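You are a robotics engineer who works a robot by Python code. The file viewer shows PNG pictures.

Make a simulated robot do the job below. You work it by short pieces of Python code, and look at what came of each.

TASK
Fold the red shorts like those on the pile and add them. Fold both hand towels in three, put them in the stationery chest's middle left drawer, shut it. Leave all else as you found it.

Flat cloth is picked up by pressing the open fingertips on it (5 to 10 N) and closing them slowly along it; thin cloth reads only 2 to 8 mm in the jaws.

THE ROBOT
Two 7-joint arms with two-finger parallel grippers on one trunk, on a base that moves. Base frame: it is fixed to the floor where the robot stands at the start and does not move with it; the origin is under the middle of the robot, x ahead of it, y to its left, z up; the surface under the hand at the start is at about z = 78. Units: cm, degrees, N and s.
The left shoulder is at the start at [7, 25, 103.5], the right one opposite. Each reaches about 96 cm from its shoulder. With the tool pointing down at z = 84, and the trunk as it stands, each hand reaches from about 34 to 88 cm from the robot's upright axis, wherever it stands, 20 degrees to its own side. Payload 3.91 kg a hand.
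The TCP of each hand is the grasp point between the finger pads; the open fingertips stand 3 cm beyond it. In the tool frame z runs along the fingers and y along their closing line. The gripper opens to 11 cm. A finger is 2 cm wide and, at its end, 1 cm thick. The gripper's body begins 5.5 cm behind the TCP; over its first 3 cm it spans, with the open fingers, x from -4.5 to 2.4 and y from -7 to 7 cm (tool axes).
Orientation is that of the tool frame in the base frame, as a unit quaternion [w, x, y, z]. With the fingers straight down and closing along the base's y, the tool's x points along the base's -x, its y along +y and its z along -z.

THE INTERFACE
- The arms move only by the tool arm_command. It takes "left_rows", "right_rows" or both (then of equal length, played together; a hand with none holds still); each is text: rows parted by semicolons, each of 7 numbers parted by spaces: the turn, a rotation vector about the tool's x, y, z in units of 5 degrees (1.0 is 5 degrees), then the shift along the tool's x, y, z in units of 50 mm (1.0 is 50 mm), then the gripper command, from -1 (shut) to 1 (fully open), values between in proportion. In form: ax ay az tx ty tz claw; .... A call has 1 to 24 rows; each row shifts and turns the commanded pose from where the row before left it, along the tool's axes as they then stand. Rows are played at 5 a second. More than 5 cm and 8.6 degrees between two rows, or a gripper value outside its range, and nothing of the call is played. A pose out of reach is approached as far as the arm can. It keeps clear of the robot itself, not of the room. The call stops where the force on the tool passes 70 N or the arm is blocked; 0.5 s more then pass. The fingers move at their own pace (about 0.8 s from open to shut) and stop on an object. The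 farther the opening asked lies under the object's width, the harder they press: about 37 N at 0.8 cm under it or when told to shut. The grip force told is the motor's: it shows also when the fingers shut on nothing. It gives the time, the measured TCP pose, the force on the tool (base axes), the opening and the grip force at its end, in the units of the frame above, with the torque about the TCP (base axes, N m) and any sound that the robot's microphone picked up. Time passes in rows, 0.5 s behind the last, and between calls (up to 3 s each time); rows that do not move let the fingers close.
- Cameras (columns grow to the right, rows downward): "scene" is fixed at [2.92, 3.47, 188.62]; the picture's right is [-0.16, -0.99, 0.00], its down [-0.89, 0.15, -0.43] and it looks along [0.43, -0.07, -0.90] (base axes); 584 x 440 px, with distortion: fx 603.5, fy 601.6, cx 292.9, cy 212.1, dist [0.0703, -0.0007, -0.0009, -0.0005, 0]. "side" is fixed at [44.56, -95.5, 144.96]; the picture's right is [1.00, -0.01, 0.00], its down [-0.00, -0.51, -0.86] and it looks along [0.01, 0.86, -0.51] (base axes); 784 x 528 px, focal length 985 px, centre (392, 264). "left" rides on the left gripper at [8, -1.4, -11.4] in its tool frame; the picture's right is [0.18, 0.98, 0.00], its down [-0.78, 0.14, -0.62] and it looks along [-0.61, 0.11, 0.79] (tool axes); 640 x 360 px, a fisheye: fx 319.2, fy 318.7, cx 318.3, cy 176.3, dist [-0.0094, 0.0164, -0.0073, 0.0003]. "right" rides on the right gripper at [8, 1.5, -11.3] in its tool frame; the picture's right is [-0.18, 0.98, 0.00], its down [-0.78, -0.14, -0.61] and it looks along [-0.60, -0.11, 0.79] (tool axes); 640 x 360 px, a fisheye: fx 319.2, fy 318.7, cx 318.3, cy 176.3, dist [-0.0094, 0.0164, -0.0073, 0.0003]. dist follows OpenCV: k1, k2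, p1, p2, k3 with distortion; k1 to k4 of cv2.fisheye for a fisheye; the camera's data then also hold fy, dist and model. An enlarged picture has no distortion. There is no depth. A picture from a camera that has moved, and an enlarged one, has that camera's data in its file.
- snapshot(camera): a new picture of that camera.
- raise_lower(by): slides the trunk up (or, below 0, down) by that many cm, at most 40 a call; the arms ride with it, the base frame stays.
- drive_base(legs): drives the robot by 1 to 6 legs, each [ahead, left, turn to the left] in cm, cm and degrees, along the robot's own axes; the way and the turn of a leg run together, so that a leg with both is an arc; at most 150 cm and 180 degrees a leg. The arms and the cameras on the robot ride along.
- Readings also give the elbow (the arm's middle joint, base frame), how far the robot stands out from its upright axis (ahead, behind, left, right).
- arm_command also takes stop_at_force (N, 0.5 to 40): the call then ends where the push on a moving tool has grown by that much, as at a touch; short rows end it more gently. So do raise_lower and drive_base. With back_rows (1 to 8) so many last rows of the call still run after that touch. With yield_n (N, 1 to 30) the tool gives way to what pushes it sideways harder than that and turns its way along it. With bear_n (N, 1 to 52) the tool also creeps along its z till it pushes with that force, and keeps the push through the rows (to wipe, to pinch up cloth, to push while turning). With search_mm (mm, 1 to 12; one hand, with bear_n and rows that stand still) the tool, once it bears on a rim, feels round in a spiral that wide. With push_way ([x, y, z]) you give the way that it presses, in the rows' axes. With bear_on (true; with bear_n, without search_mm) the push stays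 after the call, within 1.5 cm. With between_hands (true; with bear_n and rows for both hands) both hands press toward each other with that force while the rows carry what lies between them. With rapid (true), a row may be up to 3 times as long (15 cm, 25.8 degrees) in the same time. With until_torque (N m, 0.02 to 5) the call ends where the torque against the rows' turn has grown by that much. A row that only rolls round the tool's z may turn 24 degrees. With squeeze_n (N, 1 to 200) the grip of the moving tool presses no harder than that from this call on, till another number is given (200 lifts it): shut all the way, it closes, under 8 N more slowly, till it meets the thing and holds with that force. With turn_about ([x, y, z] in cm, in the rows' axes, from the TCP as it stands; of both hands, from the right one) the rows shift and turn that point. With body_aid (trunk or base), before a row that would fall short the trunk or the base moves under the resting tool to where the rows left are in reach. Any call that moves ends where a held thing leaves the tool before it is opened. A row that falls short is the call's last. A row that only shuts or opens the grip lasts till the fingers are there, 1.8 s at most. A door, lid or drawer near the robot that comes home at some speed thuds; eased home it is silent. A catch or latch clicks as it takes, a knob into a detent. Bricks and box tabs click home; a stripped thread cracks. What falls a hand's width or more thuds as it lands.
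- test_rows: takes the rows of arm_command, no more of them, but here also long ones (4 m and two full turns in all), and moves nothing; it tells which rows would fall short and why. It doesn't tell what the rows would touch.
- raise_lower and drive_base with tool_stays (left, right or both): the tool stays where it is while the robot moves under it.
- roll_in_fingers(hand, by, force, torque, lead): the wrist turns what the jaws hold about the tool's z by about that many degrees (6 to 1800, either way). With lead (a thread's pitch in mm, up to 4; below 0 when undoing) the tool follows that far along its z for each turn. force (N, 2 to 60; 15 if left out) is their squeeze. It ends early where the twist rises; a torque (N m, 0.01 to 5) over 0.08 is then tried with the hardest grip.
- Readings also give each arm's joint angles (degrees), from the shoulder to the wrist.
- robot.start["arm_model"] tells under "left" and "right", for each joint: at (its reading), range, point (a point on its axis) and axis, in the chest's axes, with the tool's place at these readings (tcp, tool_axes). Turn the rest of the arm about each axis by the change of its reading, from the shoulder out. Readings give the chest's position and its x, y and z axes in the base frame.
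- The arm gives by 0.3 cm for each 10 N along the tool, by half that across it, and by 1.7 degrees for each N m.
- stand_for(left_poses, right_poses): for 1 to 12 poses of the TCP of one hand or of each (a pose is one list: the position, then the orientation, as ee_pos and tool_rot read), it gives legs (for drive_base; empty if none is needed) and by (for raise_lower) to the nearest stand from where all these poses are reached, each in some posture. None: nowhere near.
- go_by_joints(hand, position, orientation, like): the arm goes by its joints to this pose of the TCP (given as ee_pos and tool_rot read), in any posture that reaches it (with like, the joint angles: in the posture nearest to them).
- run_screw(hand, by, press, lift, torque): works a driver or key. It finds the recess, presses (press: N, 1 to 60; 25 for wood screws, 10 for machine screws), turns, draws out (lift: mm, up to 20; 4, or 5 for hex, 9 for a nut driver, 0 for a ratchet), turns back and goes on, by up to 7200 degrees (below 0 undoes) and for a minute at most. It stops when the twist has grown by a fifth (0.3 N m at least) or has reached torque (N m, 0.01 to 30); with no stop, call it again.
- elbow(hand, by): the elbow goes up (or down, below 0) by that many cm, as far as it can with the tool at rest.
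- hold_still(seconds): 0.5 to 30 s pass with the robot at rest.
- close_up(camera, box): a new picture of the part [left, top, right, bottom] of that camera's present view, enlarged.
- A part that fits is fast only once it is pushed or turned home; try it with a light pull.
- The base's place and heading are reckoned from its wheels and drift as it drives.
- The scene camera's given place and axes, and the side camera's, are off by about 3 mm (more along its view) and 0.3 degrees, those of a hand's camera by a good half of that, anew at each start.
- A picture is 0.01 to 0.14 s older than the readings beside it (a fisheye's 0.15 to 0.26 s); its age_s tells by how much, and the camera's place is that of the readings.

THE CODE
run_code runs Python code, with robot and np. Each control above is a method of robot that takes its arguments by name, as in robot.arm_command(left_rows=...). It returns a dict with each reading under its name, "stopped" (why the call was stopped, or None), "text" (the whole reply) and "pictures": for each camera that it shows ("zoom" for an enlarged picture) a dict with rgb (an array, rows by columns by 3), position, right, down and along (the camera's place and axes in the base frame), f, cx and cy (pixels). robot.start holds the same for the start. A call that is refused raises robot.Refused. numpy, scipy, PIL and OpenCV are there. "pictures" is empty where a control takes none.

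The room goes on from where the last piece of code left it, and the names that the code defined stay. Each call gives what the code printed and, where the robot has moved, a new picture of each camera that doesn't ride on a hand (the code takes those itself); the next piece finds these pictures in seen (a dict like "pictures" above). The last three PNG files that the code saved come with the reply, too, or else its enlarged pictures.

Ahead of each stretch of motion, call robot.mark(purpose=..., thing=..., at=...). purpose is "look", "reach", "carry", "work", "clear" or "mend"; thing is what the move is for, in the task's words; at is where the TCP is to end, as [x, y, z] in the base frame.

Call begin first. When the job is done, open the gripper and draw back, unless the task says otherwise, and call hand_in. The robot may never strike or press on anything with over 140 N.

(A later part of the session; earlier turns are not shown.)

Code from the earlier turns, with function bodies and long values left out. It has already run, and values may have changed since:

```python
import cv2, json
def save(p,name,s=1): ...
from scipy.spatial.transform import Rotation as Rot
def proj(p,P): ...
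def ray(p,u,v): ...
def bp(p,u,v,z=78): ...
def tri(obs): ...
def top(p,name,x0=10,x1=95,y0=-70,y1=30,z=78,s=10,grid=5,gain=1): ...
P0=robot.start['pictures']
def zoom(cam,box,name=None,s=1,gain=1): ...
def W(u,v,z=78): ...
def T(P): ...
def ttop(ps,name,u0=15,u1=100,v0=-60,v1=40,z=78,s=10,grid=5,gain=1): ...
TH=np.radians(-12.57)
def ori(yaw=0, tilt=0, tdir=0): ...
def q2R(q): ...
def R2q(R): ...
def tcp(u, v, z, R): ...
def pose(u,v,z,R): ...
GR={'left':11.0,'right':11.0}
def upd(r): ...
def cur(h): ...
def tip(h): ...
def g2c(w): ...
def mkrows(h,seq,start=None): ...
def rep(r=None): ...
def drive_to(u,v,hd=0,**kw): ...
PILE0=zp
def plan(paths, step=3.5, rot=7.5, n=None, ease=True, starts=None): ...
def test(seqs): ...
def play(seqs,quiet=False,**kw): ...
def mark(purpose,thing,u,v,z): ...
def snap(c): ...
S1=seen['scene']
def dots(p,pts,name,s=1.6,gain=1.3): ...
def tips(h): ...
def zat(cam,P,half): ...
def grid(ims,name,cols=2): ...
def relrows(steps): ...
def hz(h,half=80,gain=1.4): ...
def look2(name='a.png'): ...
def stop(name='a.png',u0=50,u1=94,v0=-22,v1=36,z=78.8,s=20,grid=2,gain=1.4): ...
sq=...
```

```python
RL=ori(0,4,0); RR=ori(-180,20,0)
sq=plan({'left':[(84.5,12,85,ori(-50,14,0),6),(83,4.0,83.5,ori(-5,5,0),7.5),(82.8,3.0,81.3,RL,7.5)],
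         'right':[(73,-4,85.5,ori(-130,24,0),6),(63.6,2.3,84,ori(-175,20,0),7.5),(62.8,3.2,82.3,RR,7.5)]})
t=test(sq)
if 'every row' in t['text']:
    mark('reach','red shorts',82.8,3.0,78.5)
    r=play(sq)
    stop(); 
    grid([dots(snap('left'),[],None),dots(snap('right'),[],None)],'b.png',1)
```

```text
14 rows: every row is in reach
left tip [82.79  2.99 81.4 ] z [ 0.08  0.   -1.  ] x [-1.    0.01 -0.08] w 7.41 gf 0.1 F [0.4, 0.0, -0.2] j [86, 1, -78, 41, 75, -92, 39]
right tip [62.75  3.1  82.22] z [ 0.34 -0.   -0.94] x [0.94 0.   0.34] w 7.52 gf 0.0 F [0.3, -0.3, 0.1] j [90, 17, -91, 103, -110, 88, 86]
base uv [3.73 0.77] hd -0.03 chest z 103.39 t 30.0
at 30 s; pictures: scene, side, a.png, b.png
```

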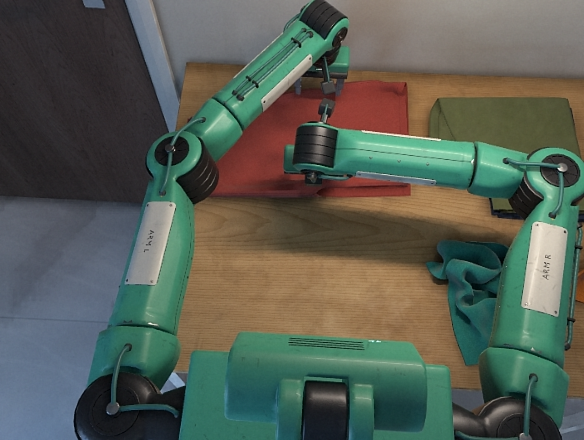

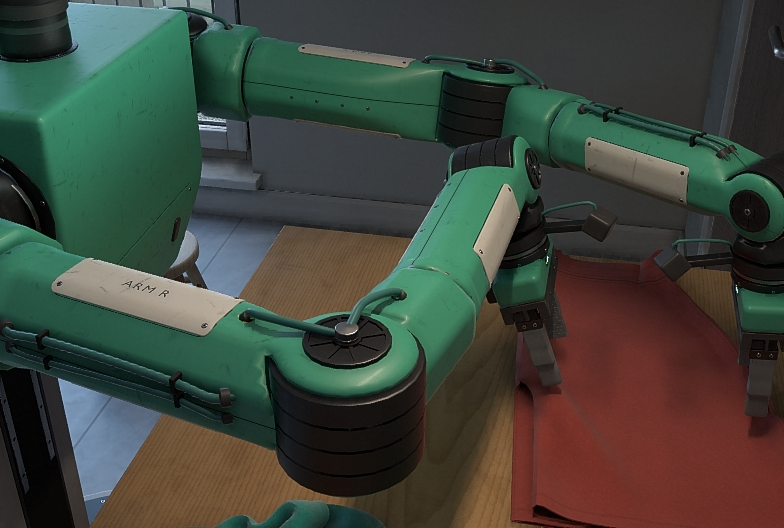

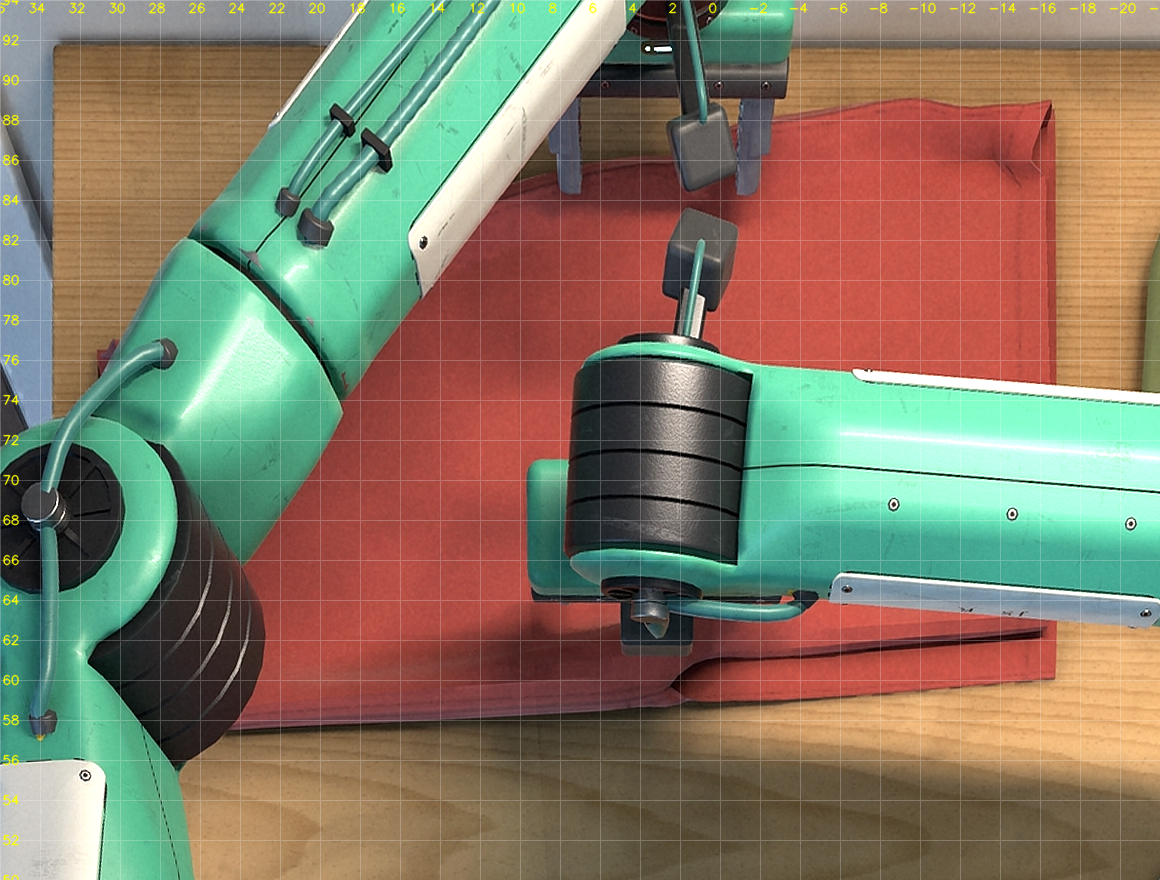

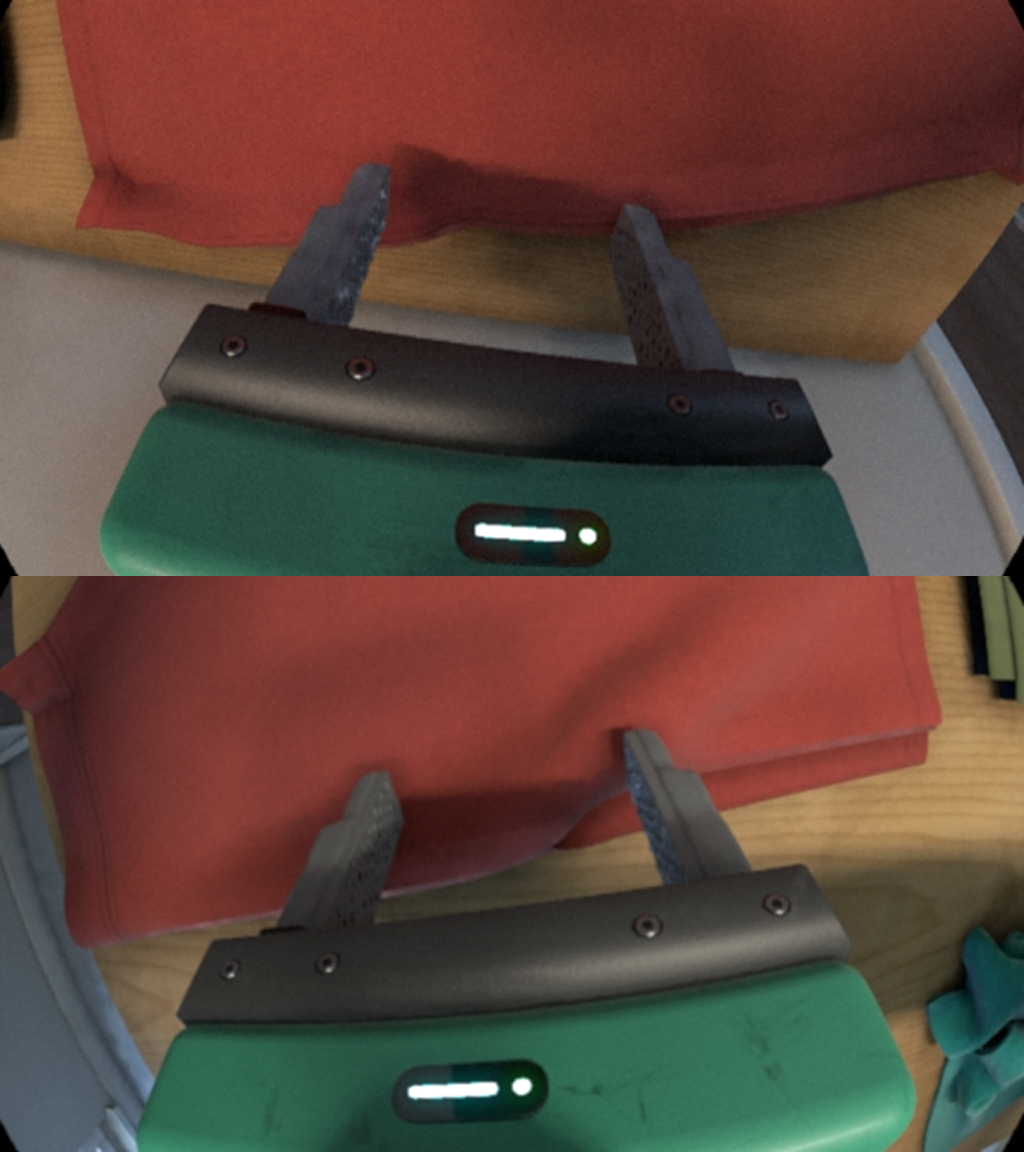

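```python
def pinch(tg,force=8,comp=None,wait=6,dw=.55):
    # tg: {hand:(u,v,z,R,w)} pose just over the cloth; comp: {hand: shift along tool y per cm closed}
    sq=plan({h:[t] for h,t in tg.items()},n=3,ease=False); n=3
    w0=max(t[4] for t in tg.values()); nc=int(np.ceil((w0-1.3)/dw)); rows={}
    for h,t in tg.items():
        c=(comp or {}).get(h,0); ws=np.linspace(t[4],1.3,nc+1)
        st=[(0,0,0,t[4])]*wait+[(0,c*(ws[i]-ws[i+1]),0,ws[i+1]) for i in range(nc)]+[(0,0,0,0),(0,0,0,0)]
        rows[h+'_rows']=mkrows(h,sq[h])+'; '+relrows(st); GR[h]=0
    r=upd(robot.arm_command(**rows,bear_n=force)); rep(r); return r
mark('work','red shorts',82.2,3.3,78.3)
r=pinch({'left':(82.2,3.3,79.2,RL,7.5),'right':(62.6,3.3,79.5,RR,7.5)},force=10,wait=7)
look2()
```

```text
left tip [82.36  3.33 77.92] z [ 0.07 -0.   -1.  ] x [-1.   -0.01 -0.07] w 1.09 gf 33.7 F [-0.1, -0.7, 9.1] j [83, 2, -77, 42, 73, -90, 40]
right tip [63.16  3.38 78.45] z [ 0.35  0.   -0.94] x [0.94 0.   0.35] w 0.83 gf 28.5 F [1.8, 0.9, 10.7] j [87, 17, -93, 102, -114, 85, 86]
base uv [3.73 0.77] hd -0.03 chest z 103.39 t 37.8
at 38 s; pictures: scene, side, a.png
```

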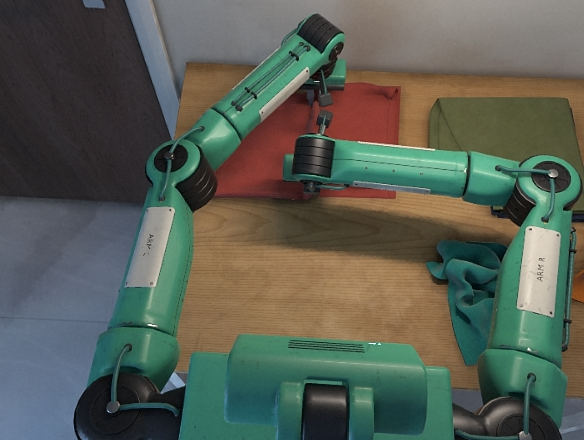

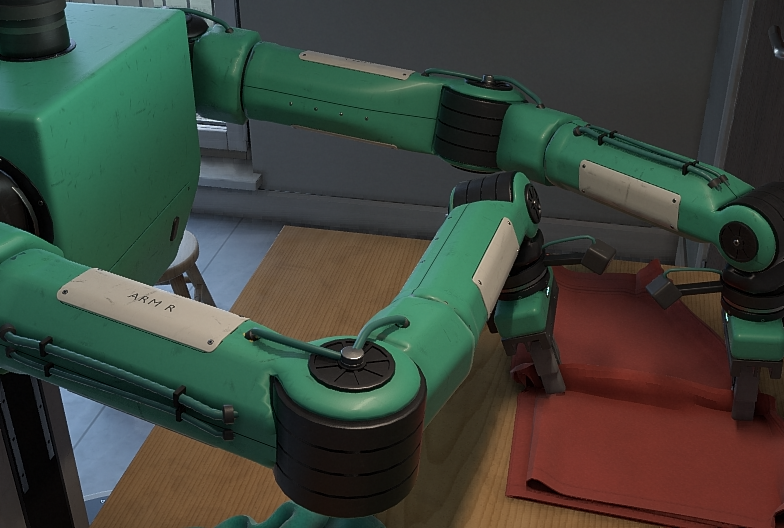

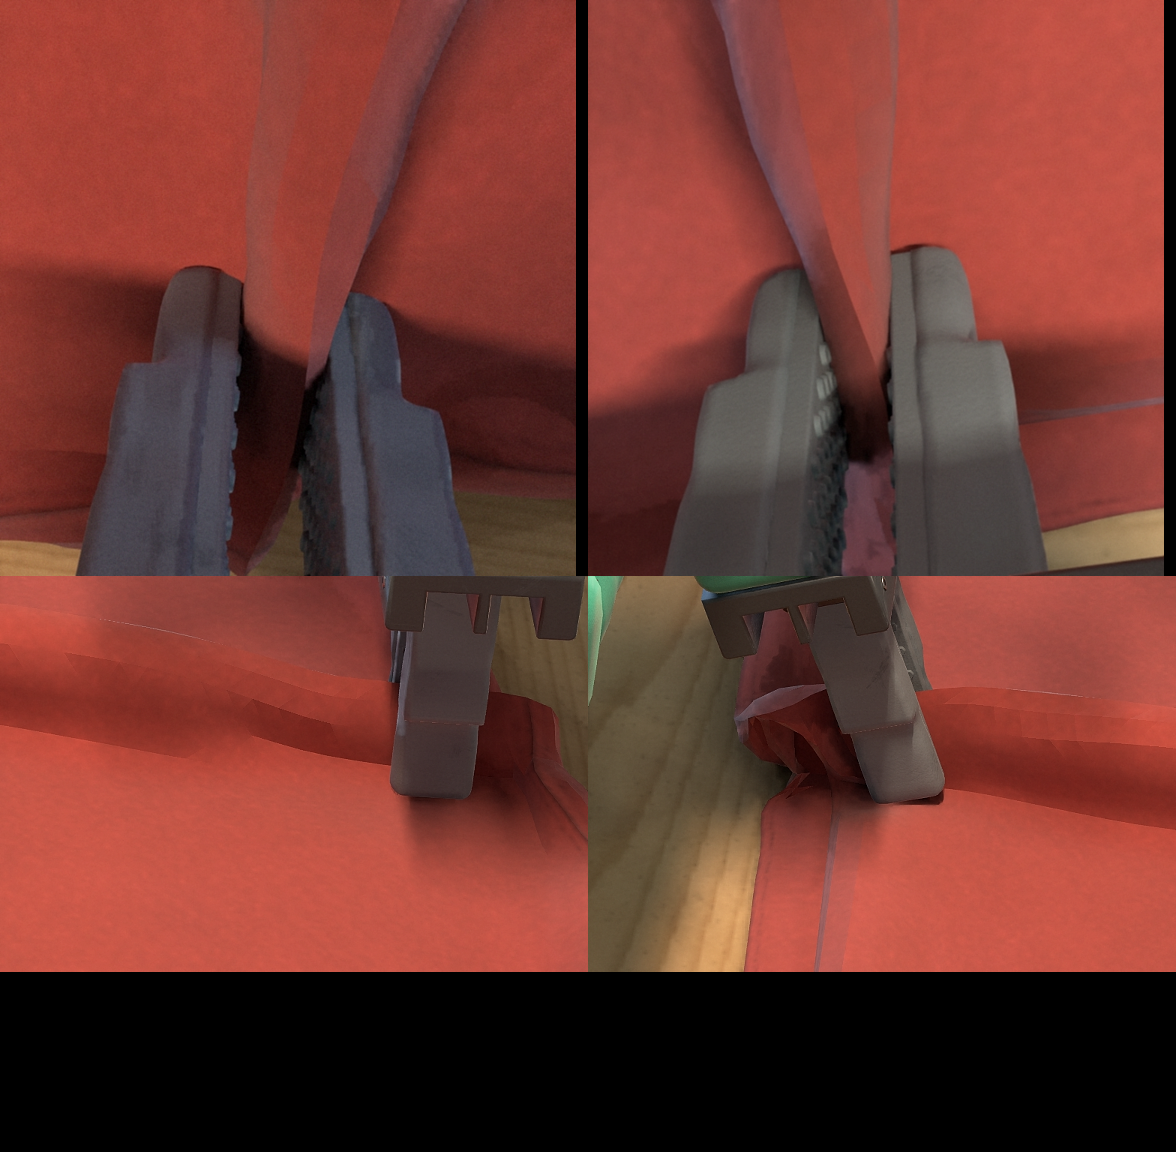

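```python
mark('work','red shorts',79,3.3,96)
sq=plan({'left':[(82.2,3.3,82,RL,0),(80.0,3.3,95,RL,0)],'right':[(63.0,3.35,82.3,RR,0),(60.6,3.35,95.2,RR,0)]},step=2.0)
test(sq); r=play(sq)
zoom('side',[440,130,784,500],'a.png',1.4,1.5)
grid([dots(snap('left'),[],None),dots(snap('right'),[],None)],'b.png',1)
```

```text
10 rows: every row is in reach
left tip [80.05  3.33 94.51] z [ 0.07 -0.   -1.  ] x [-1.    0.   -0.07] w 0.77 gf 23.2 F [-1.5, 0.0, -1.1] j [94, 3, -72, 48, 78, -103, 43]
right tip [60.76  3.34 94.68] z [ 0.33 -0.   -0.94] x [ 0.94 -0.01  0.33] w 0.82 gf 28.5 F [1.9, -0.3, -1.4] j [99, 16, -82, 103, -99, 97, 85]
base uv [3.73 0.77] hd -0.03 chest z 103.51 t 40.8
at 41 s; pictures: scene, side, a.png, b.png
```

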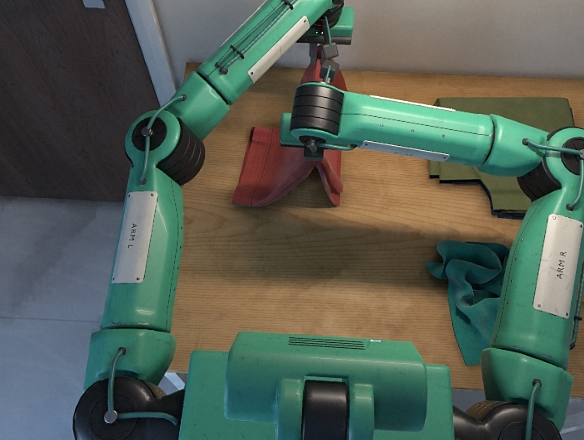

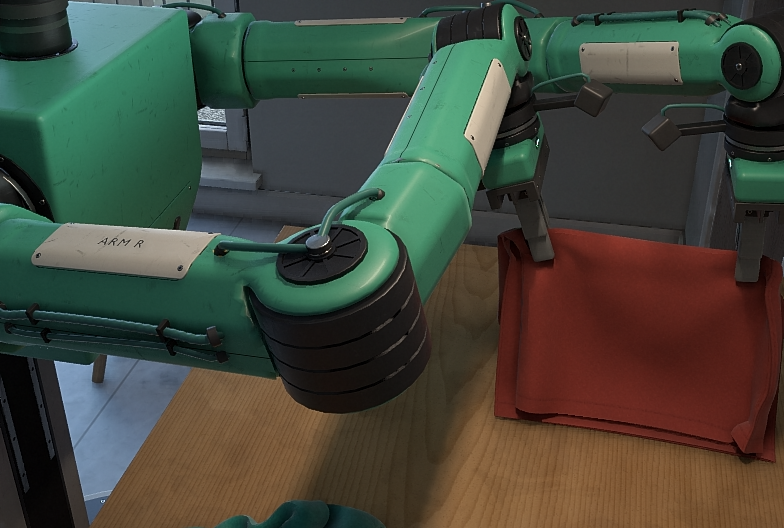

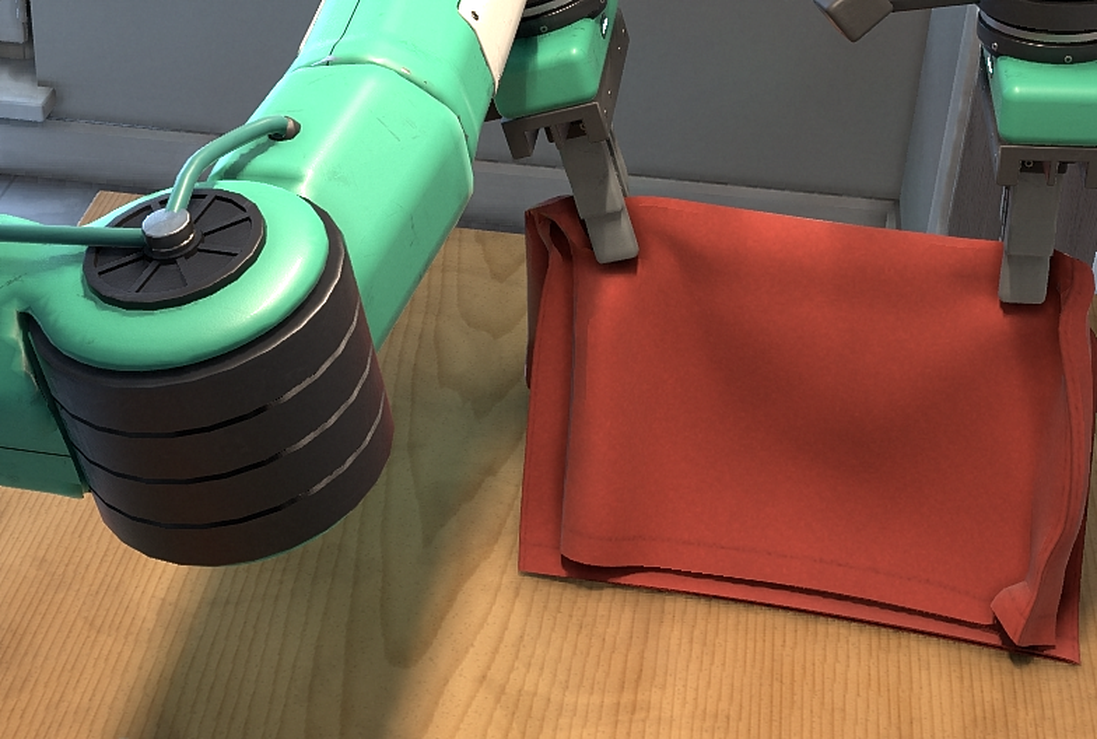

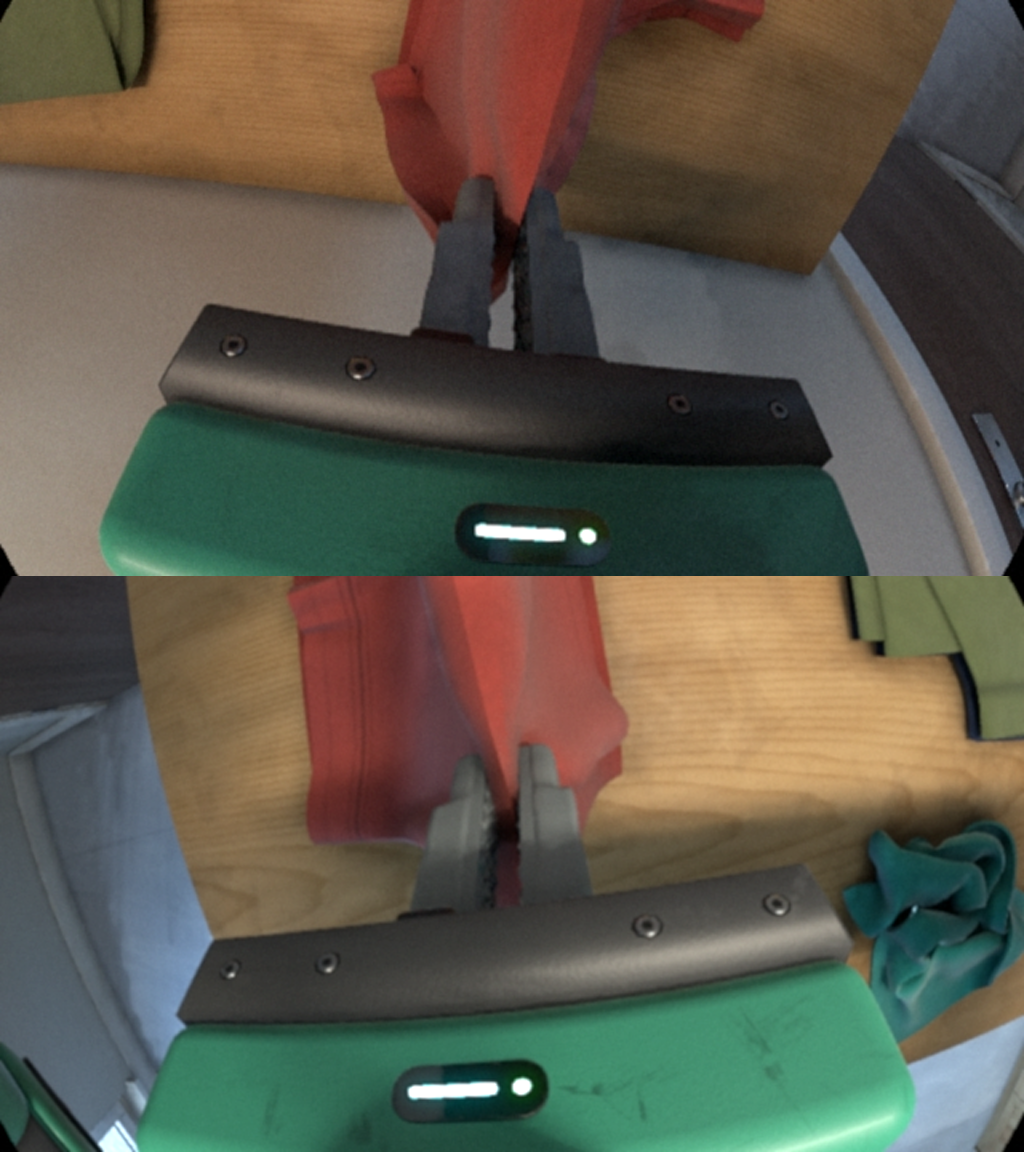

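```python
print('leg',T(bp(S1,207,411,0)))
def rigid(mids):
    # mids: list of (u,v,z,angle) for the midpoint of both tips; returns paths
    tl,tr=tip('left'),tip('right'); m=(tl+tr)/2; out={}
    for h,t in(('left',tl),('right',tr)):
        out[h]=[]
        for (u,v,z,a,*k) in mids:
            Q=Rot.from_euler('z',a,degrees=True); p=np.array([u,v,z])+Q.apply(t-m)*(k[0] if k else 1)
            out[h].append((*p,Q*cur(h)[1],None))
    return out
pa=rigid([(68,5.5,101,0,.99),(65,6,106,10,.99),(61,6,108.3,35,.99),(57.5,6,108.5,65,.99),(55.5,6,108.5,92.3,.99)])
sq=plan(pa,step=2.6,rot=6)
t=test(sq)
```

```text
leg [25.89435493 30.9027184   0.        ]
21 rows: every row is in reach
at 41 s; pictures: scene, side
```

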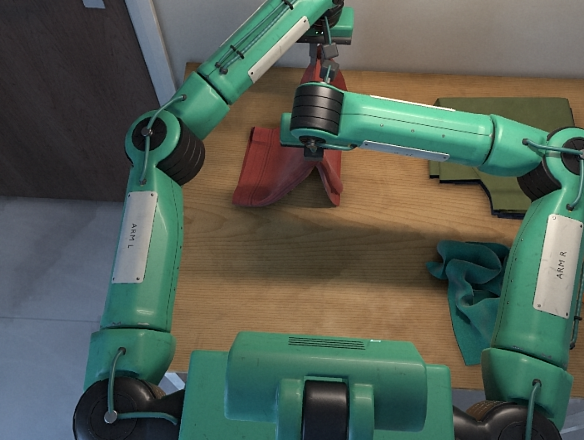

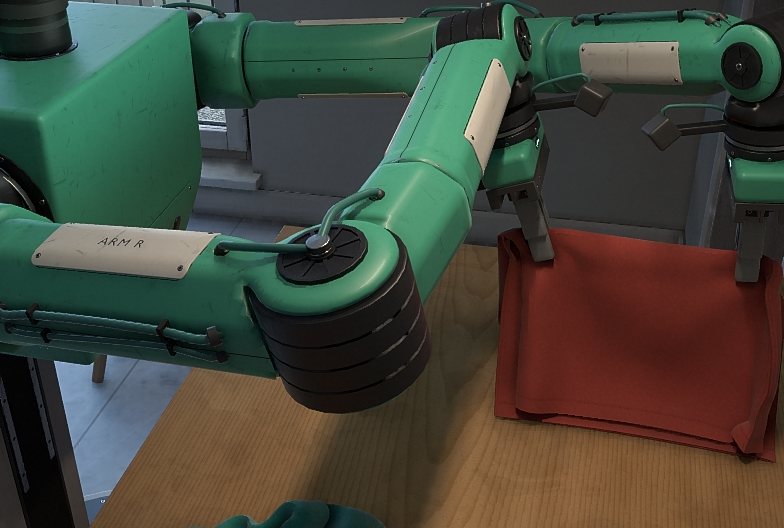

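```python
mark('carry','red shorts',81,-26,82.5)
r=play(sq)
zoom('side',[400,0,784,400],'a.png',1.4,1.5)
grid([dots(snap('left'),[],None),dots(snap('right'),[],None)],'b.png',1)
```

```text
left tip [ 55.09  15.61 108.39] z [-0.    0.07 -1.  ] x [ 0.04 -1.   -0.07] w 0.71 gf 20.7 F [0.0, -0.6, -1.0] j [132, 33, -104, 100, 124, -98, 156]
right tip [ 55.85  -3.42 108.61] z [-0.01  0.33 -0.94] x [-0.03  0.94  0.33] w 0.8 gf 27.7 F [0.0, 0.7, -1.6] j [101, 29, -64, 99, -69, 100, -14]
base uv [3.73 0.77] hd -0.03 chest z 103.46 t 45.7
at 47 s; pictures: scene, side, a.png, b.png
```

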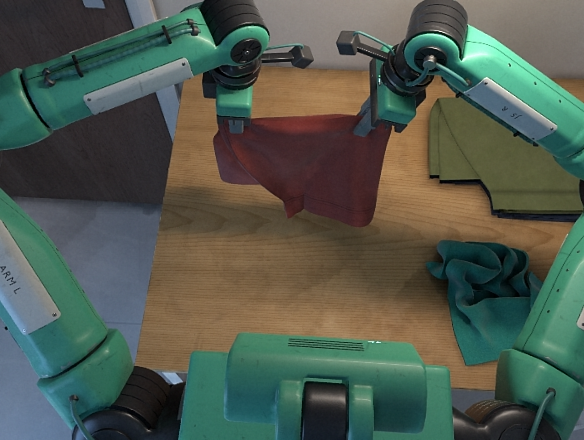

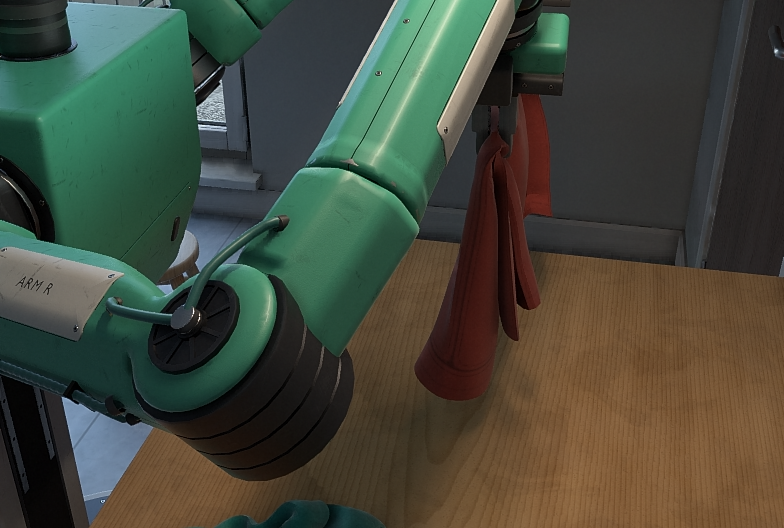

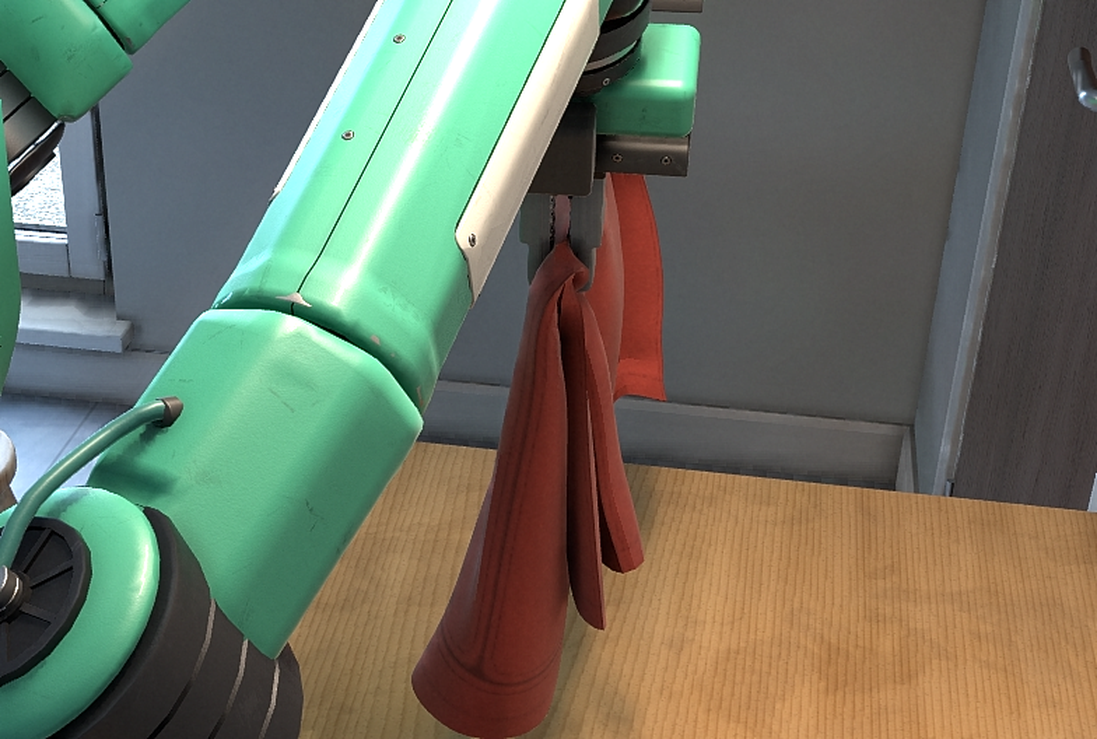

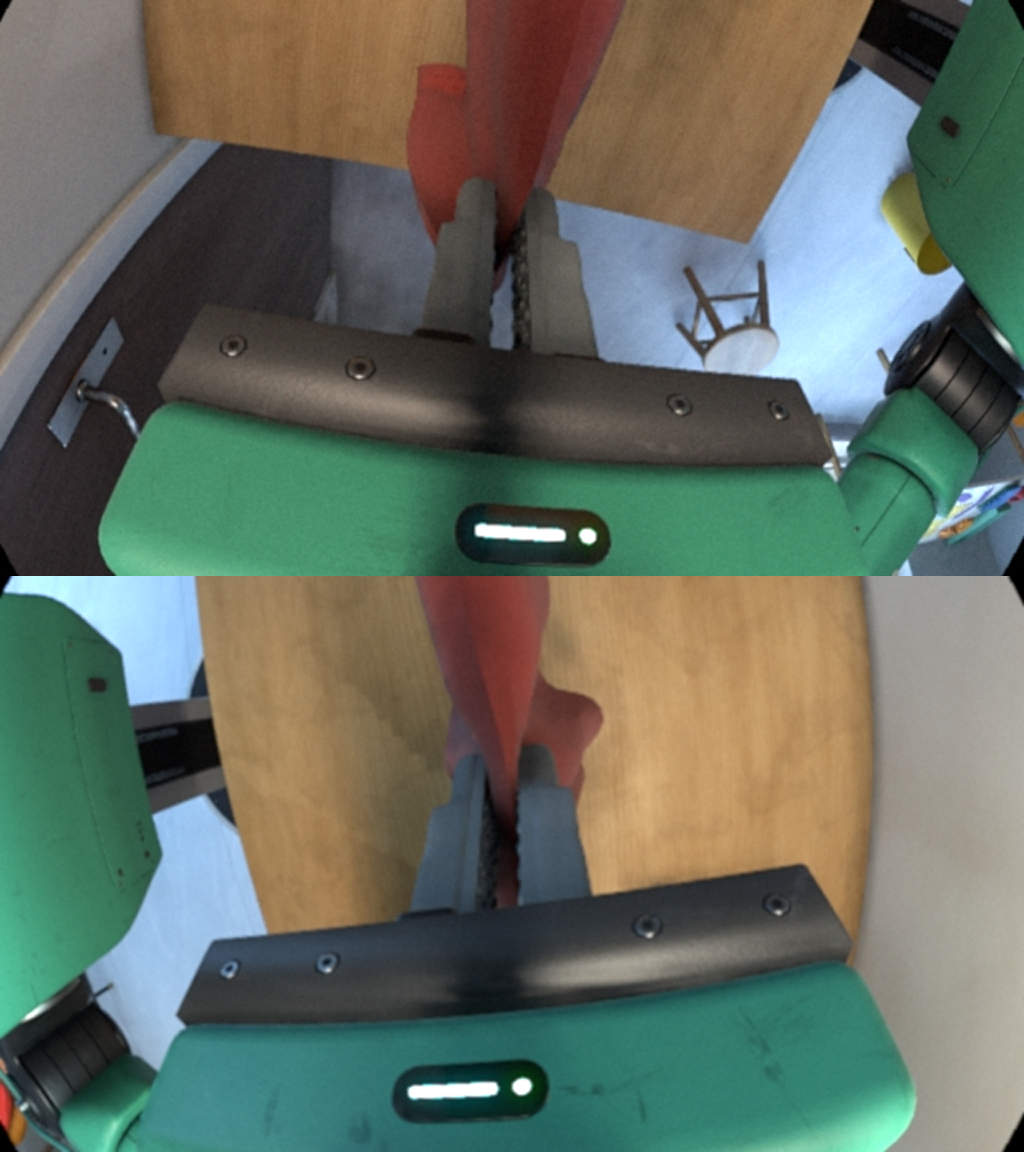

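```python
zl=zoom('left',[220,10,400,190],'a.png',1.3,1.4)
zs=zoom('scene',[195,100,405,240],'b.png',1.7,2.0)
zd=zoom('side',[460,80,600,260],'c.png',1.2,1.7)
```

```text
at 48 s; pictures: a.png, b.png, c.png
```

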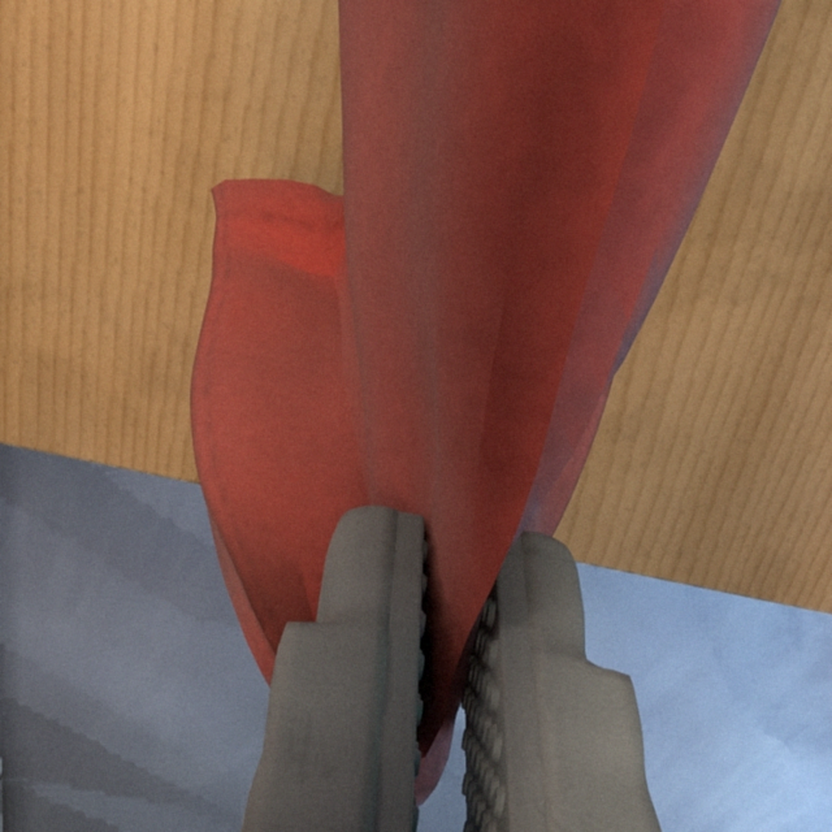

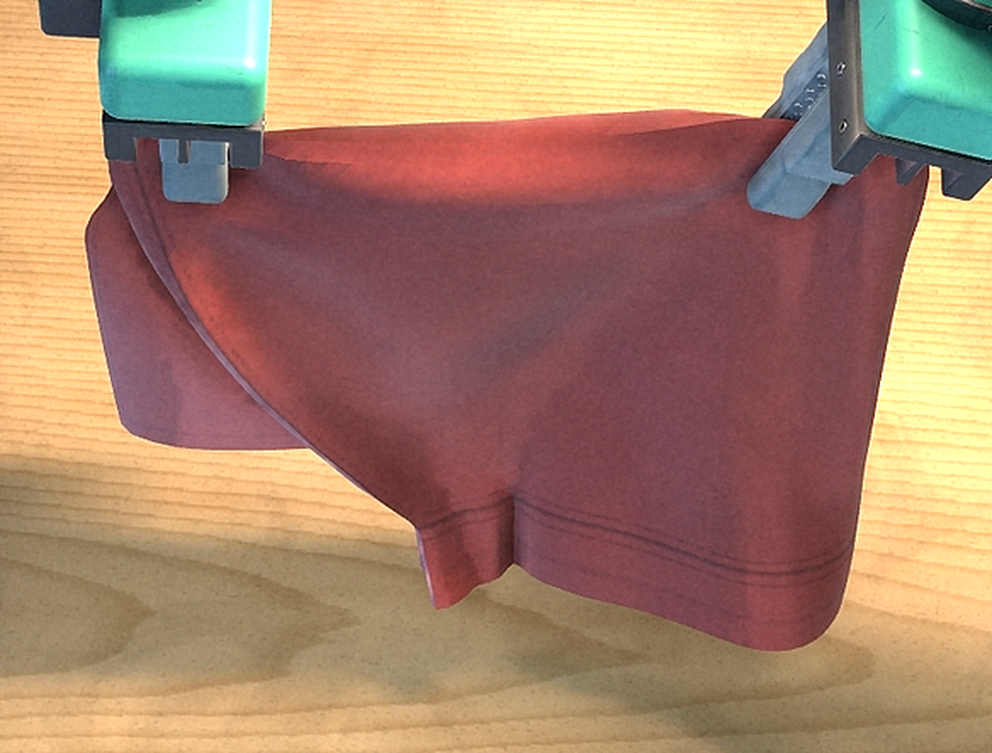

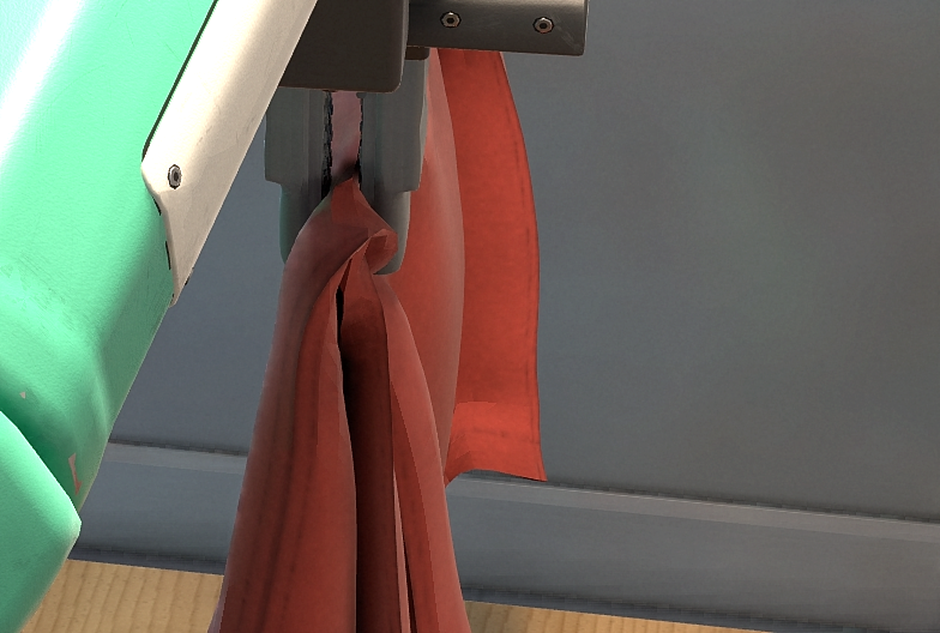

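```python
for a,b in[((503,684),(245,159)),((207,521),(424,252)),((1037,690),(38,186)),((489,714),(252,141))]:
    X,e=tri([(PILE0,a[0]/1.8-.2,a[1]/1.8-.2),(P0['right'],b[0]/1.6-.2,b[1]/1.6-.2)]);print(np.round(T(X),2),np.round(e,2))
r=drive_to(4.2,-39.5,0)
```

```text
[ 56.97 -32.71  80.48] [0.09 0.09]
[ 66.06 -23.66  75.57] [0.1 0.1]
[ 57.95 -52.18  80.05] [0.15 0.15]
[ 56.05 -32.29  79.98] [0.02 0.02]
left tip [ 55.62 -25.04 108.36] z [-0.    0.07 -1.  ] x [ 0.03 -1.   -0.07] w 0.71 gf 20.9 F [-0.6, -0.9, -1.2] j [132, 33, -104, 100, 124, -98, 156]
right tip [ 56.31 -44.11 108.61] z [-0.01  0.33 -0.94] x [-0.03  0.94  0.33] w 0.8 gf 27.6 F [0.0, 1.2, -1.4] j [101, 29, -64, 99, -69, 100, -14]
base uv [  4.2  -39.36] hd -0.03 chest z 103.45 t 50.6
at 51 s; pictures: scene, side
```

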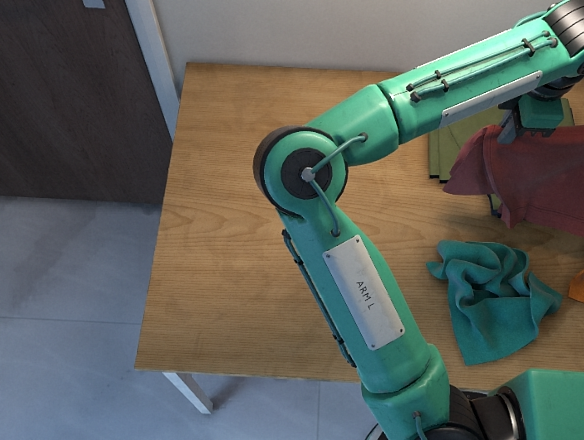

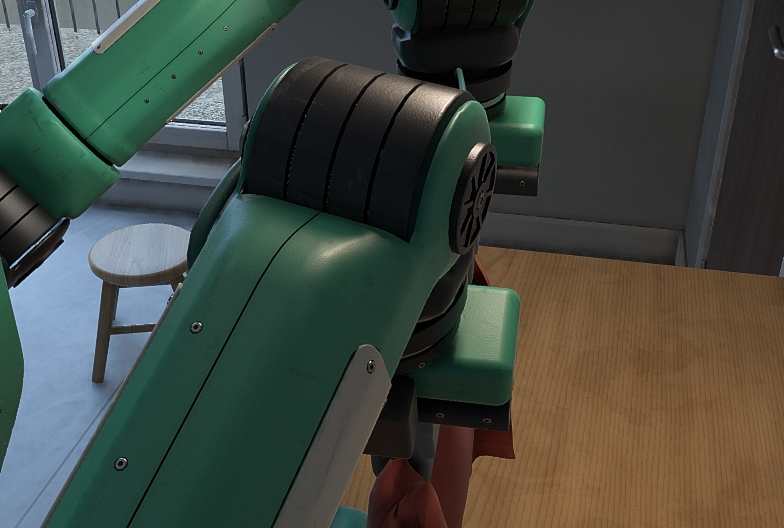

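```python
L=snap('left');R=snap('right')
zl=zoom('left',[40,0,320,280]);zr=zoom('right',[320,0,600,280])
a=ttop([L,zl],None,50,94,-58,-14,80.5,13,0);b=ttop([R,zr],None,50,94,-58,-14,80.5,13,0);c=ttop([S1,PILE0],None,50,94,-58,-14,80.5,13,0)
e=cv2.Canny(cv2.GaussianBlur(c,(3,3),0),30,70)>0
ims=[]
for i in(a,b):
    i=np.clip(i*1.4,0,255).astype(np.uint8); i[e]=(0,255,255); ims.append(i)
grid(ims,'a.png')
grid([dots(L,[],None),dots(R,[],None)],'b.png',1)
grid([dots(zat('scene',W(*tip('left')),50),tips('left'),None,1.2)],'c.png',1)
```

```text
at 52 s; pictures: a.png, b.png, c.png
```

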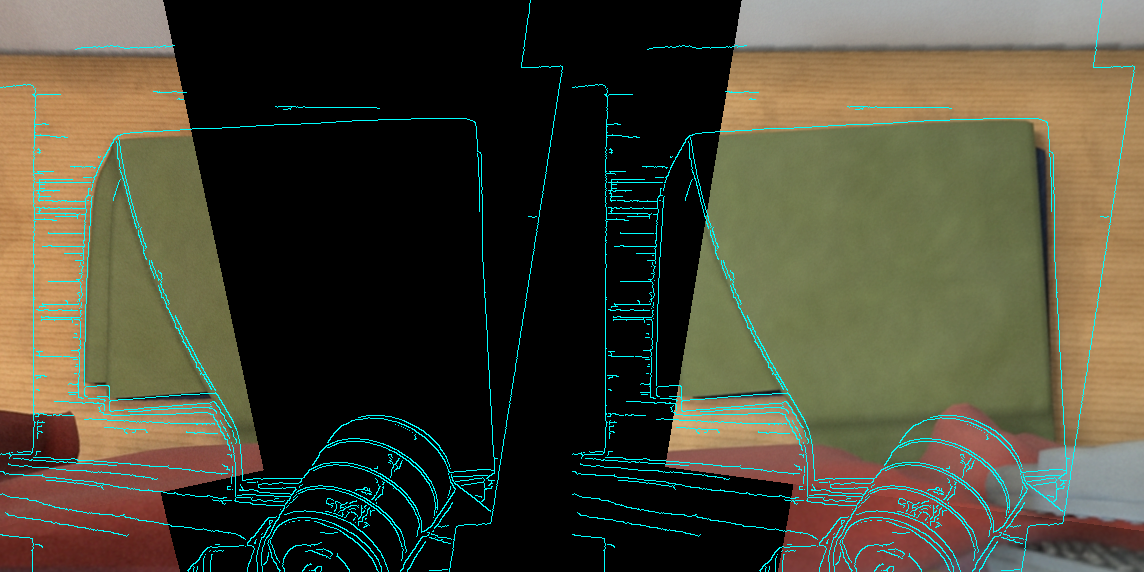

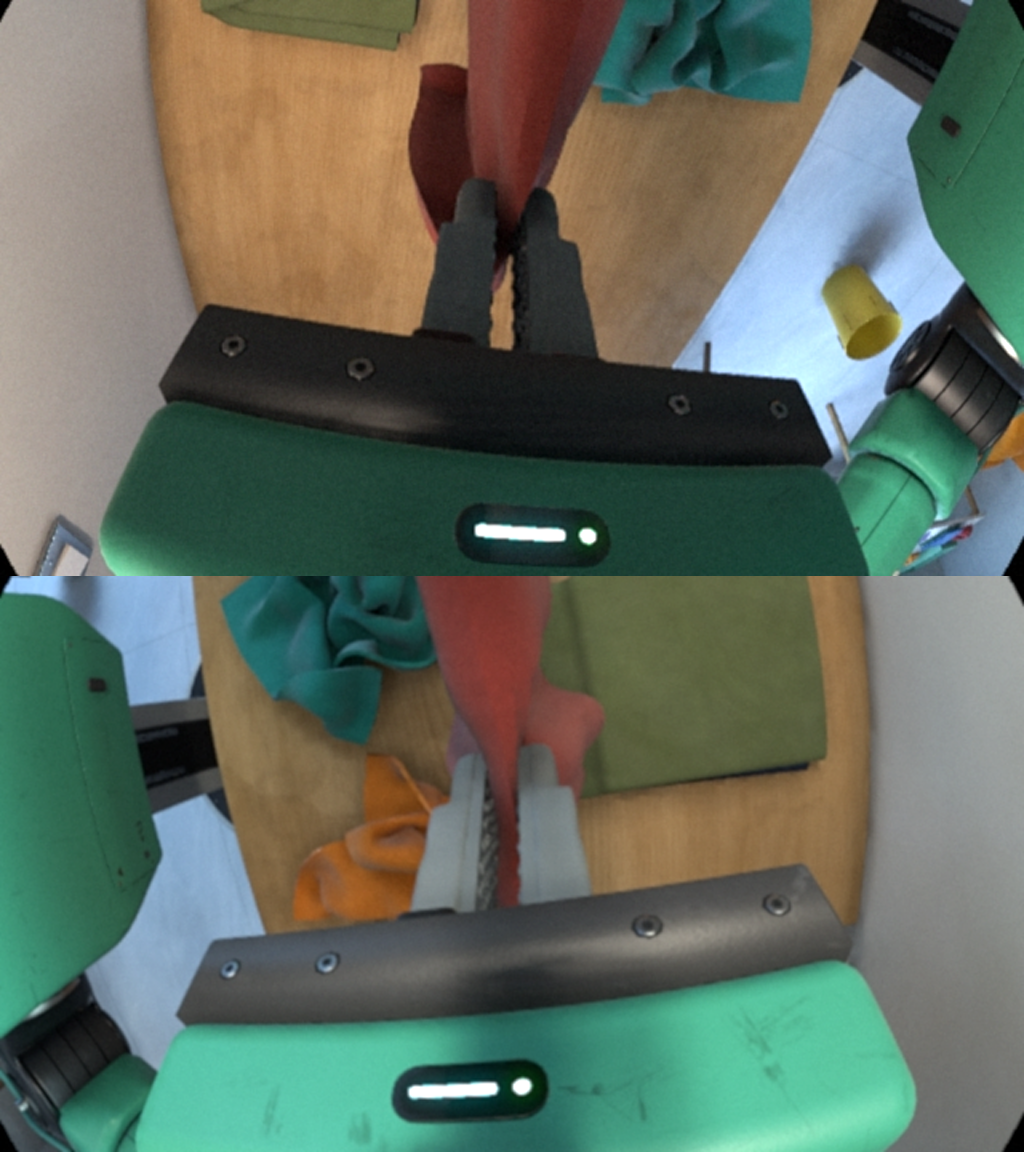

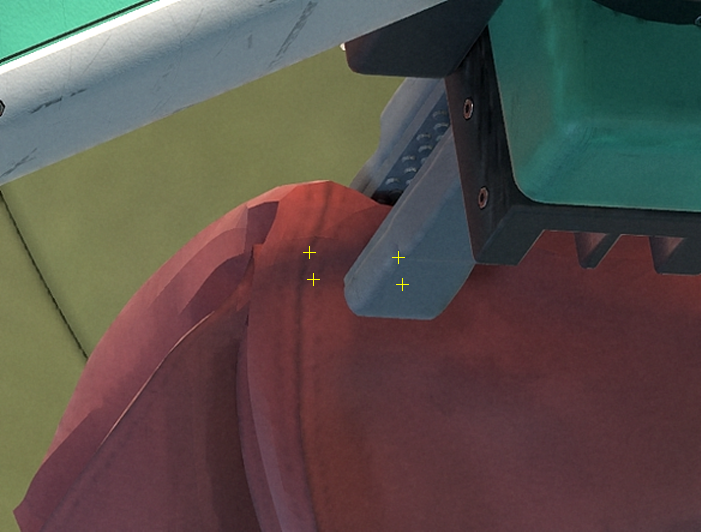

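```python
pa=rigid([(58.2,-33.6,105.4,0),(65,-33.6,99,0),(72,-35,92.5,0),(78,-35.2,86.3,0),(81,-35.2,83.0,0)])
def lean(R,deg,tdir):
    a=np.radians(tdir)+TH; return Rot.from_rotvec(np.array([np.sin(a),-np.cos(a),0.])*np.radians(deg))*R
for h in pa: pa[h]=[(u,v,z,lean(R,t,180),w) for (u,v,z,R,w),t in zip(pa[h],(0,2,4,6,8))]
sq=plan(pa,step=1.9)
t=test(sq)
if 'every row' in t['text']:
    r=play(sq)
    stop('a.png',50,94,-60,-14,81.5)
    grid([dots(snap('left'),[],None),dots(snap('right'),[],None)],'b.png',1)
```

```text
21 rows: every row is in reach
left tip [ 80.73 -25.67  82.96] z [-0.14  0.07 -0.99] x [ 0.02 -1.   -0.07] w 0.71 gf 20.6 F [-0.4, -0.5, 0.1] j [99, 10, -111, 44, 111, -92, 123]
right tip [ 81.38 -44.62  83.11] z [-0.14  0.33 -0.93] x [0.01 0.94 0.33] w 0.8 gf 27.7 F [-1.0, 1.6, 0.3] j [85, 9, -75, 41, -83, 93, -59]
base uv [  4.2  -39.36] hd -0.03 chest z 103.41 t 56.1
at 56 s; pictures: scene, side, a.png, b.png
```

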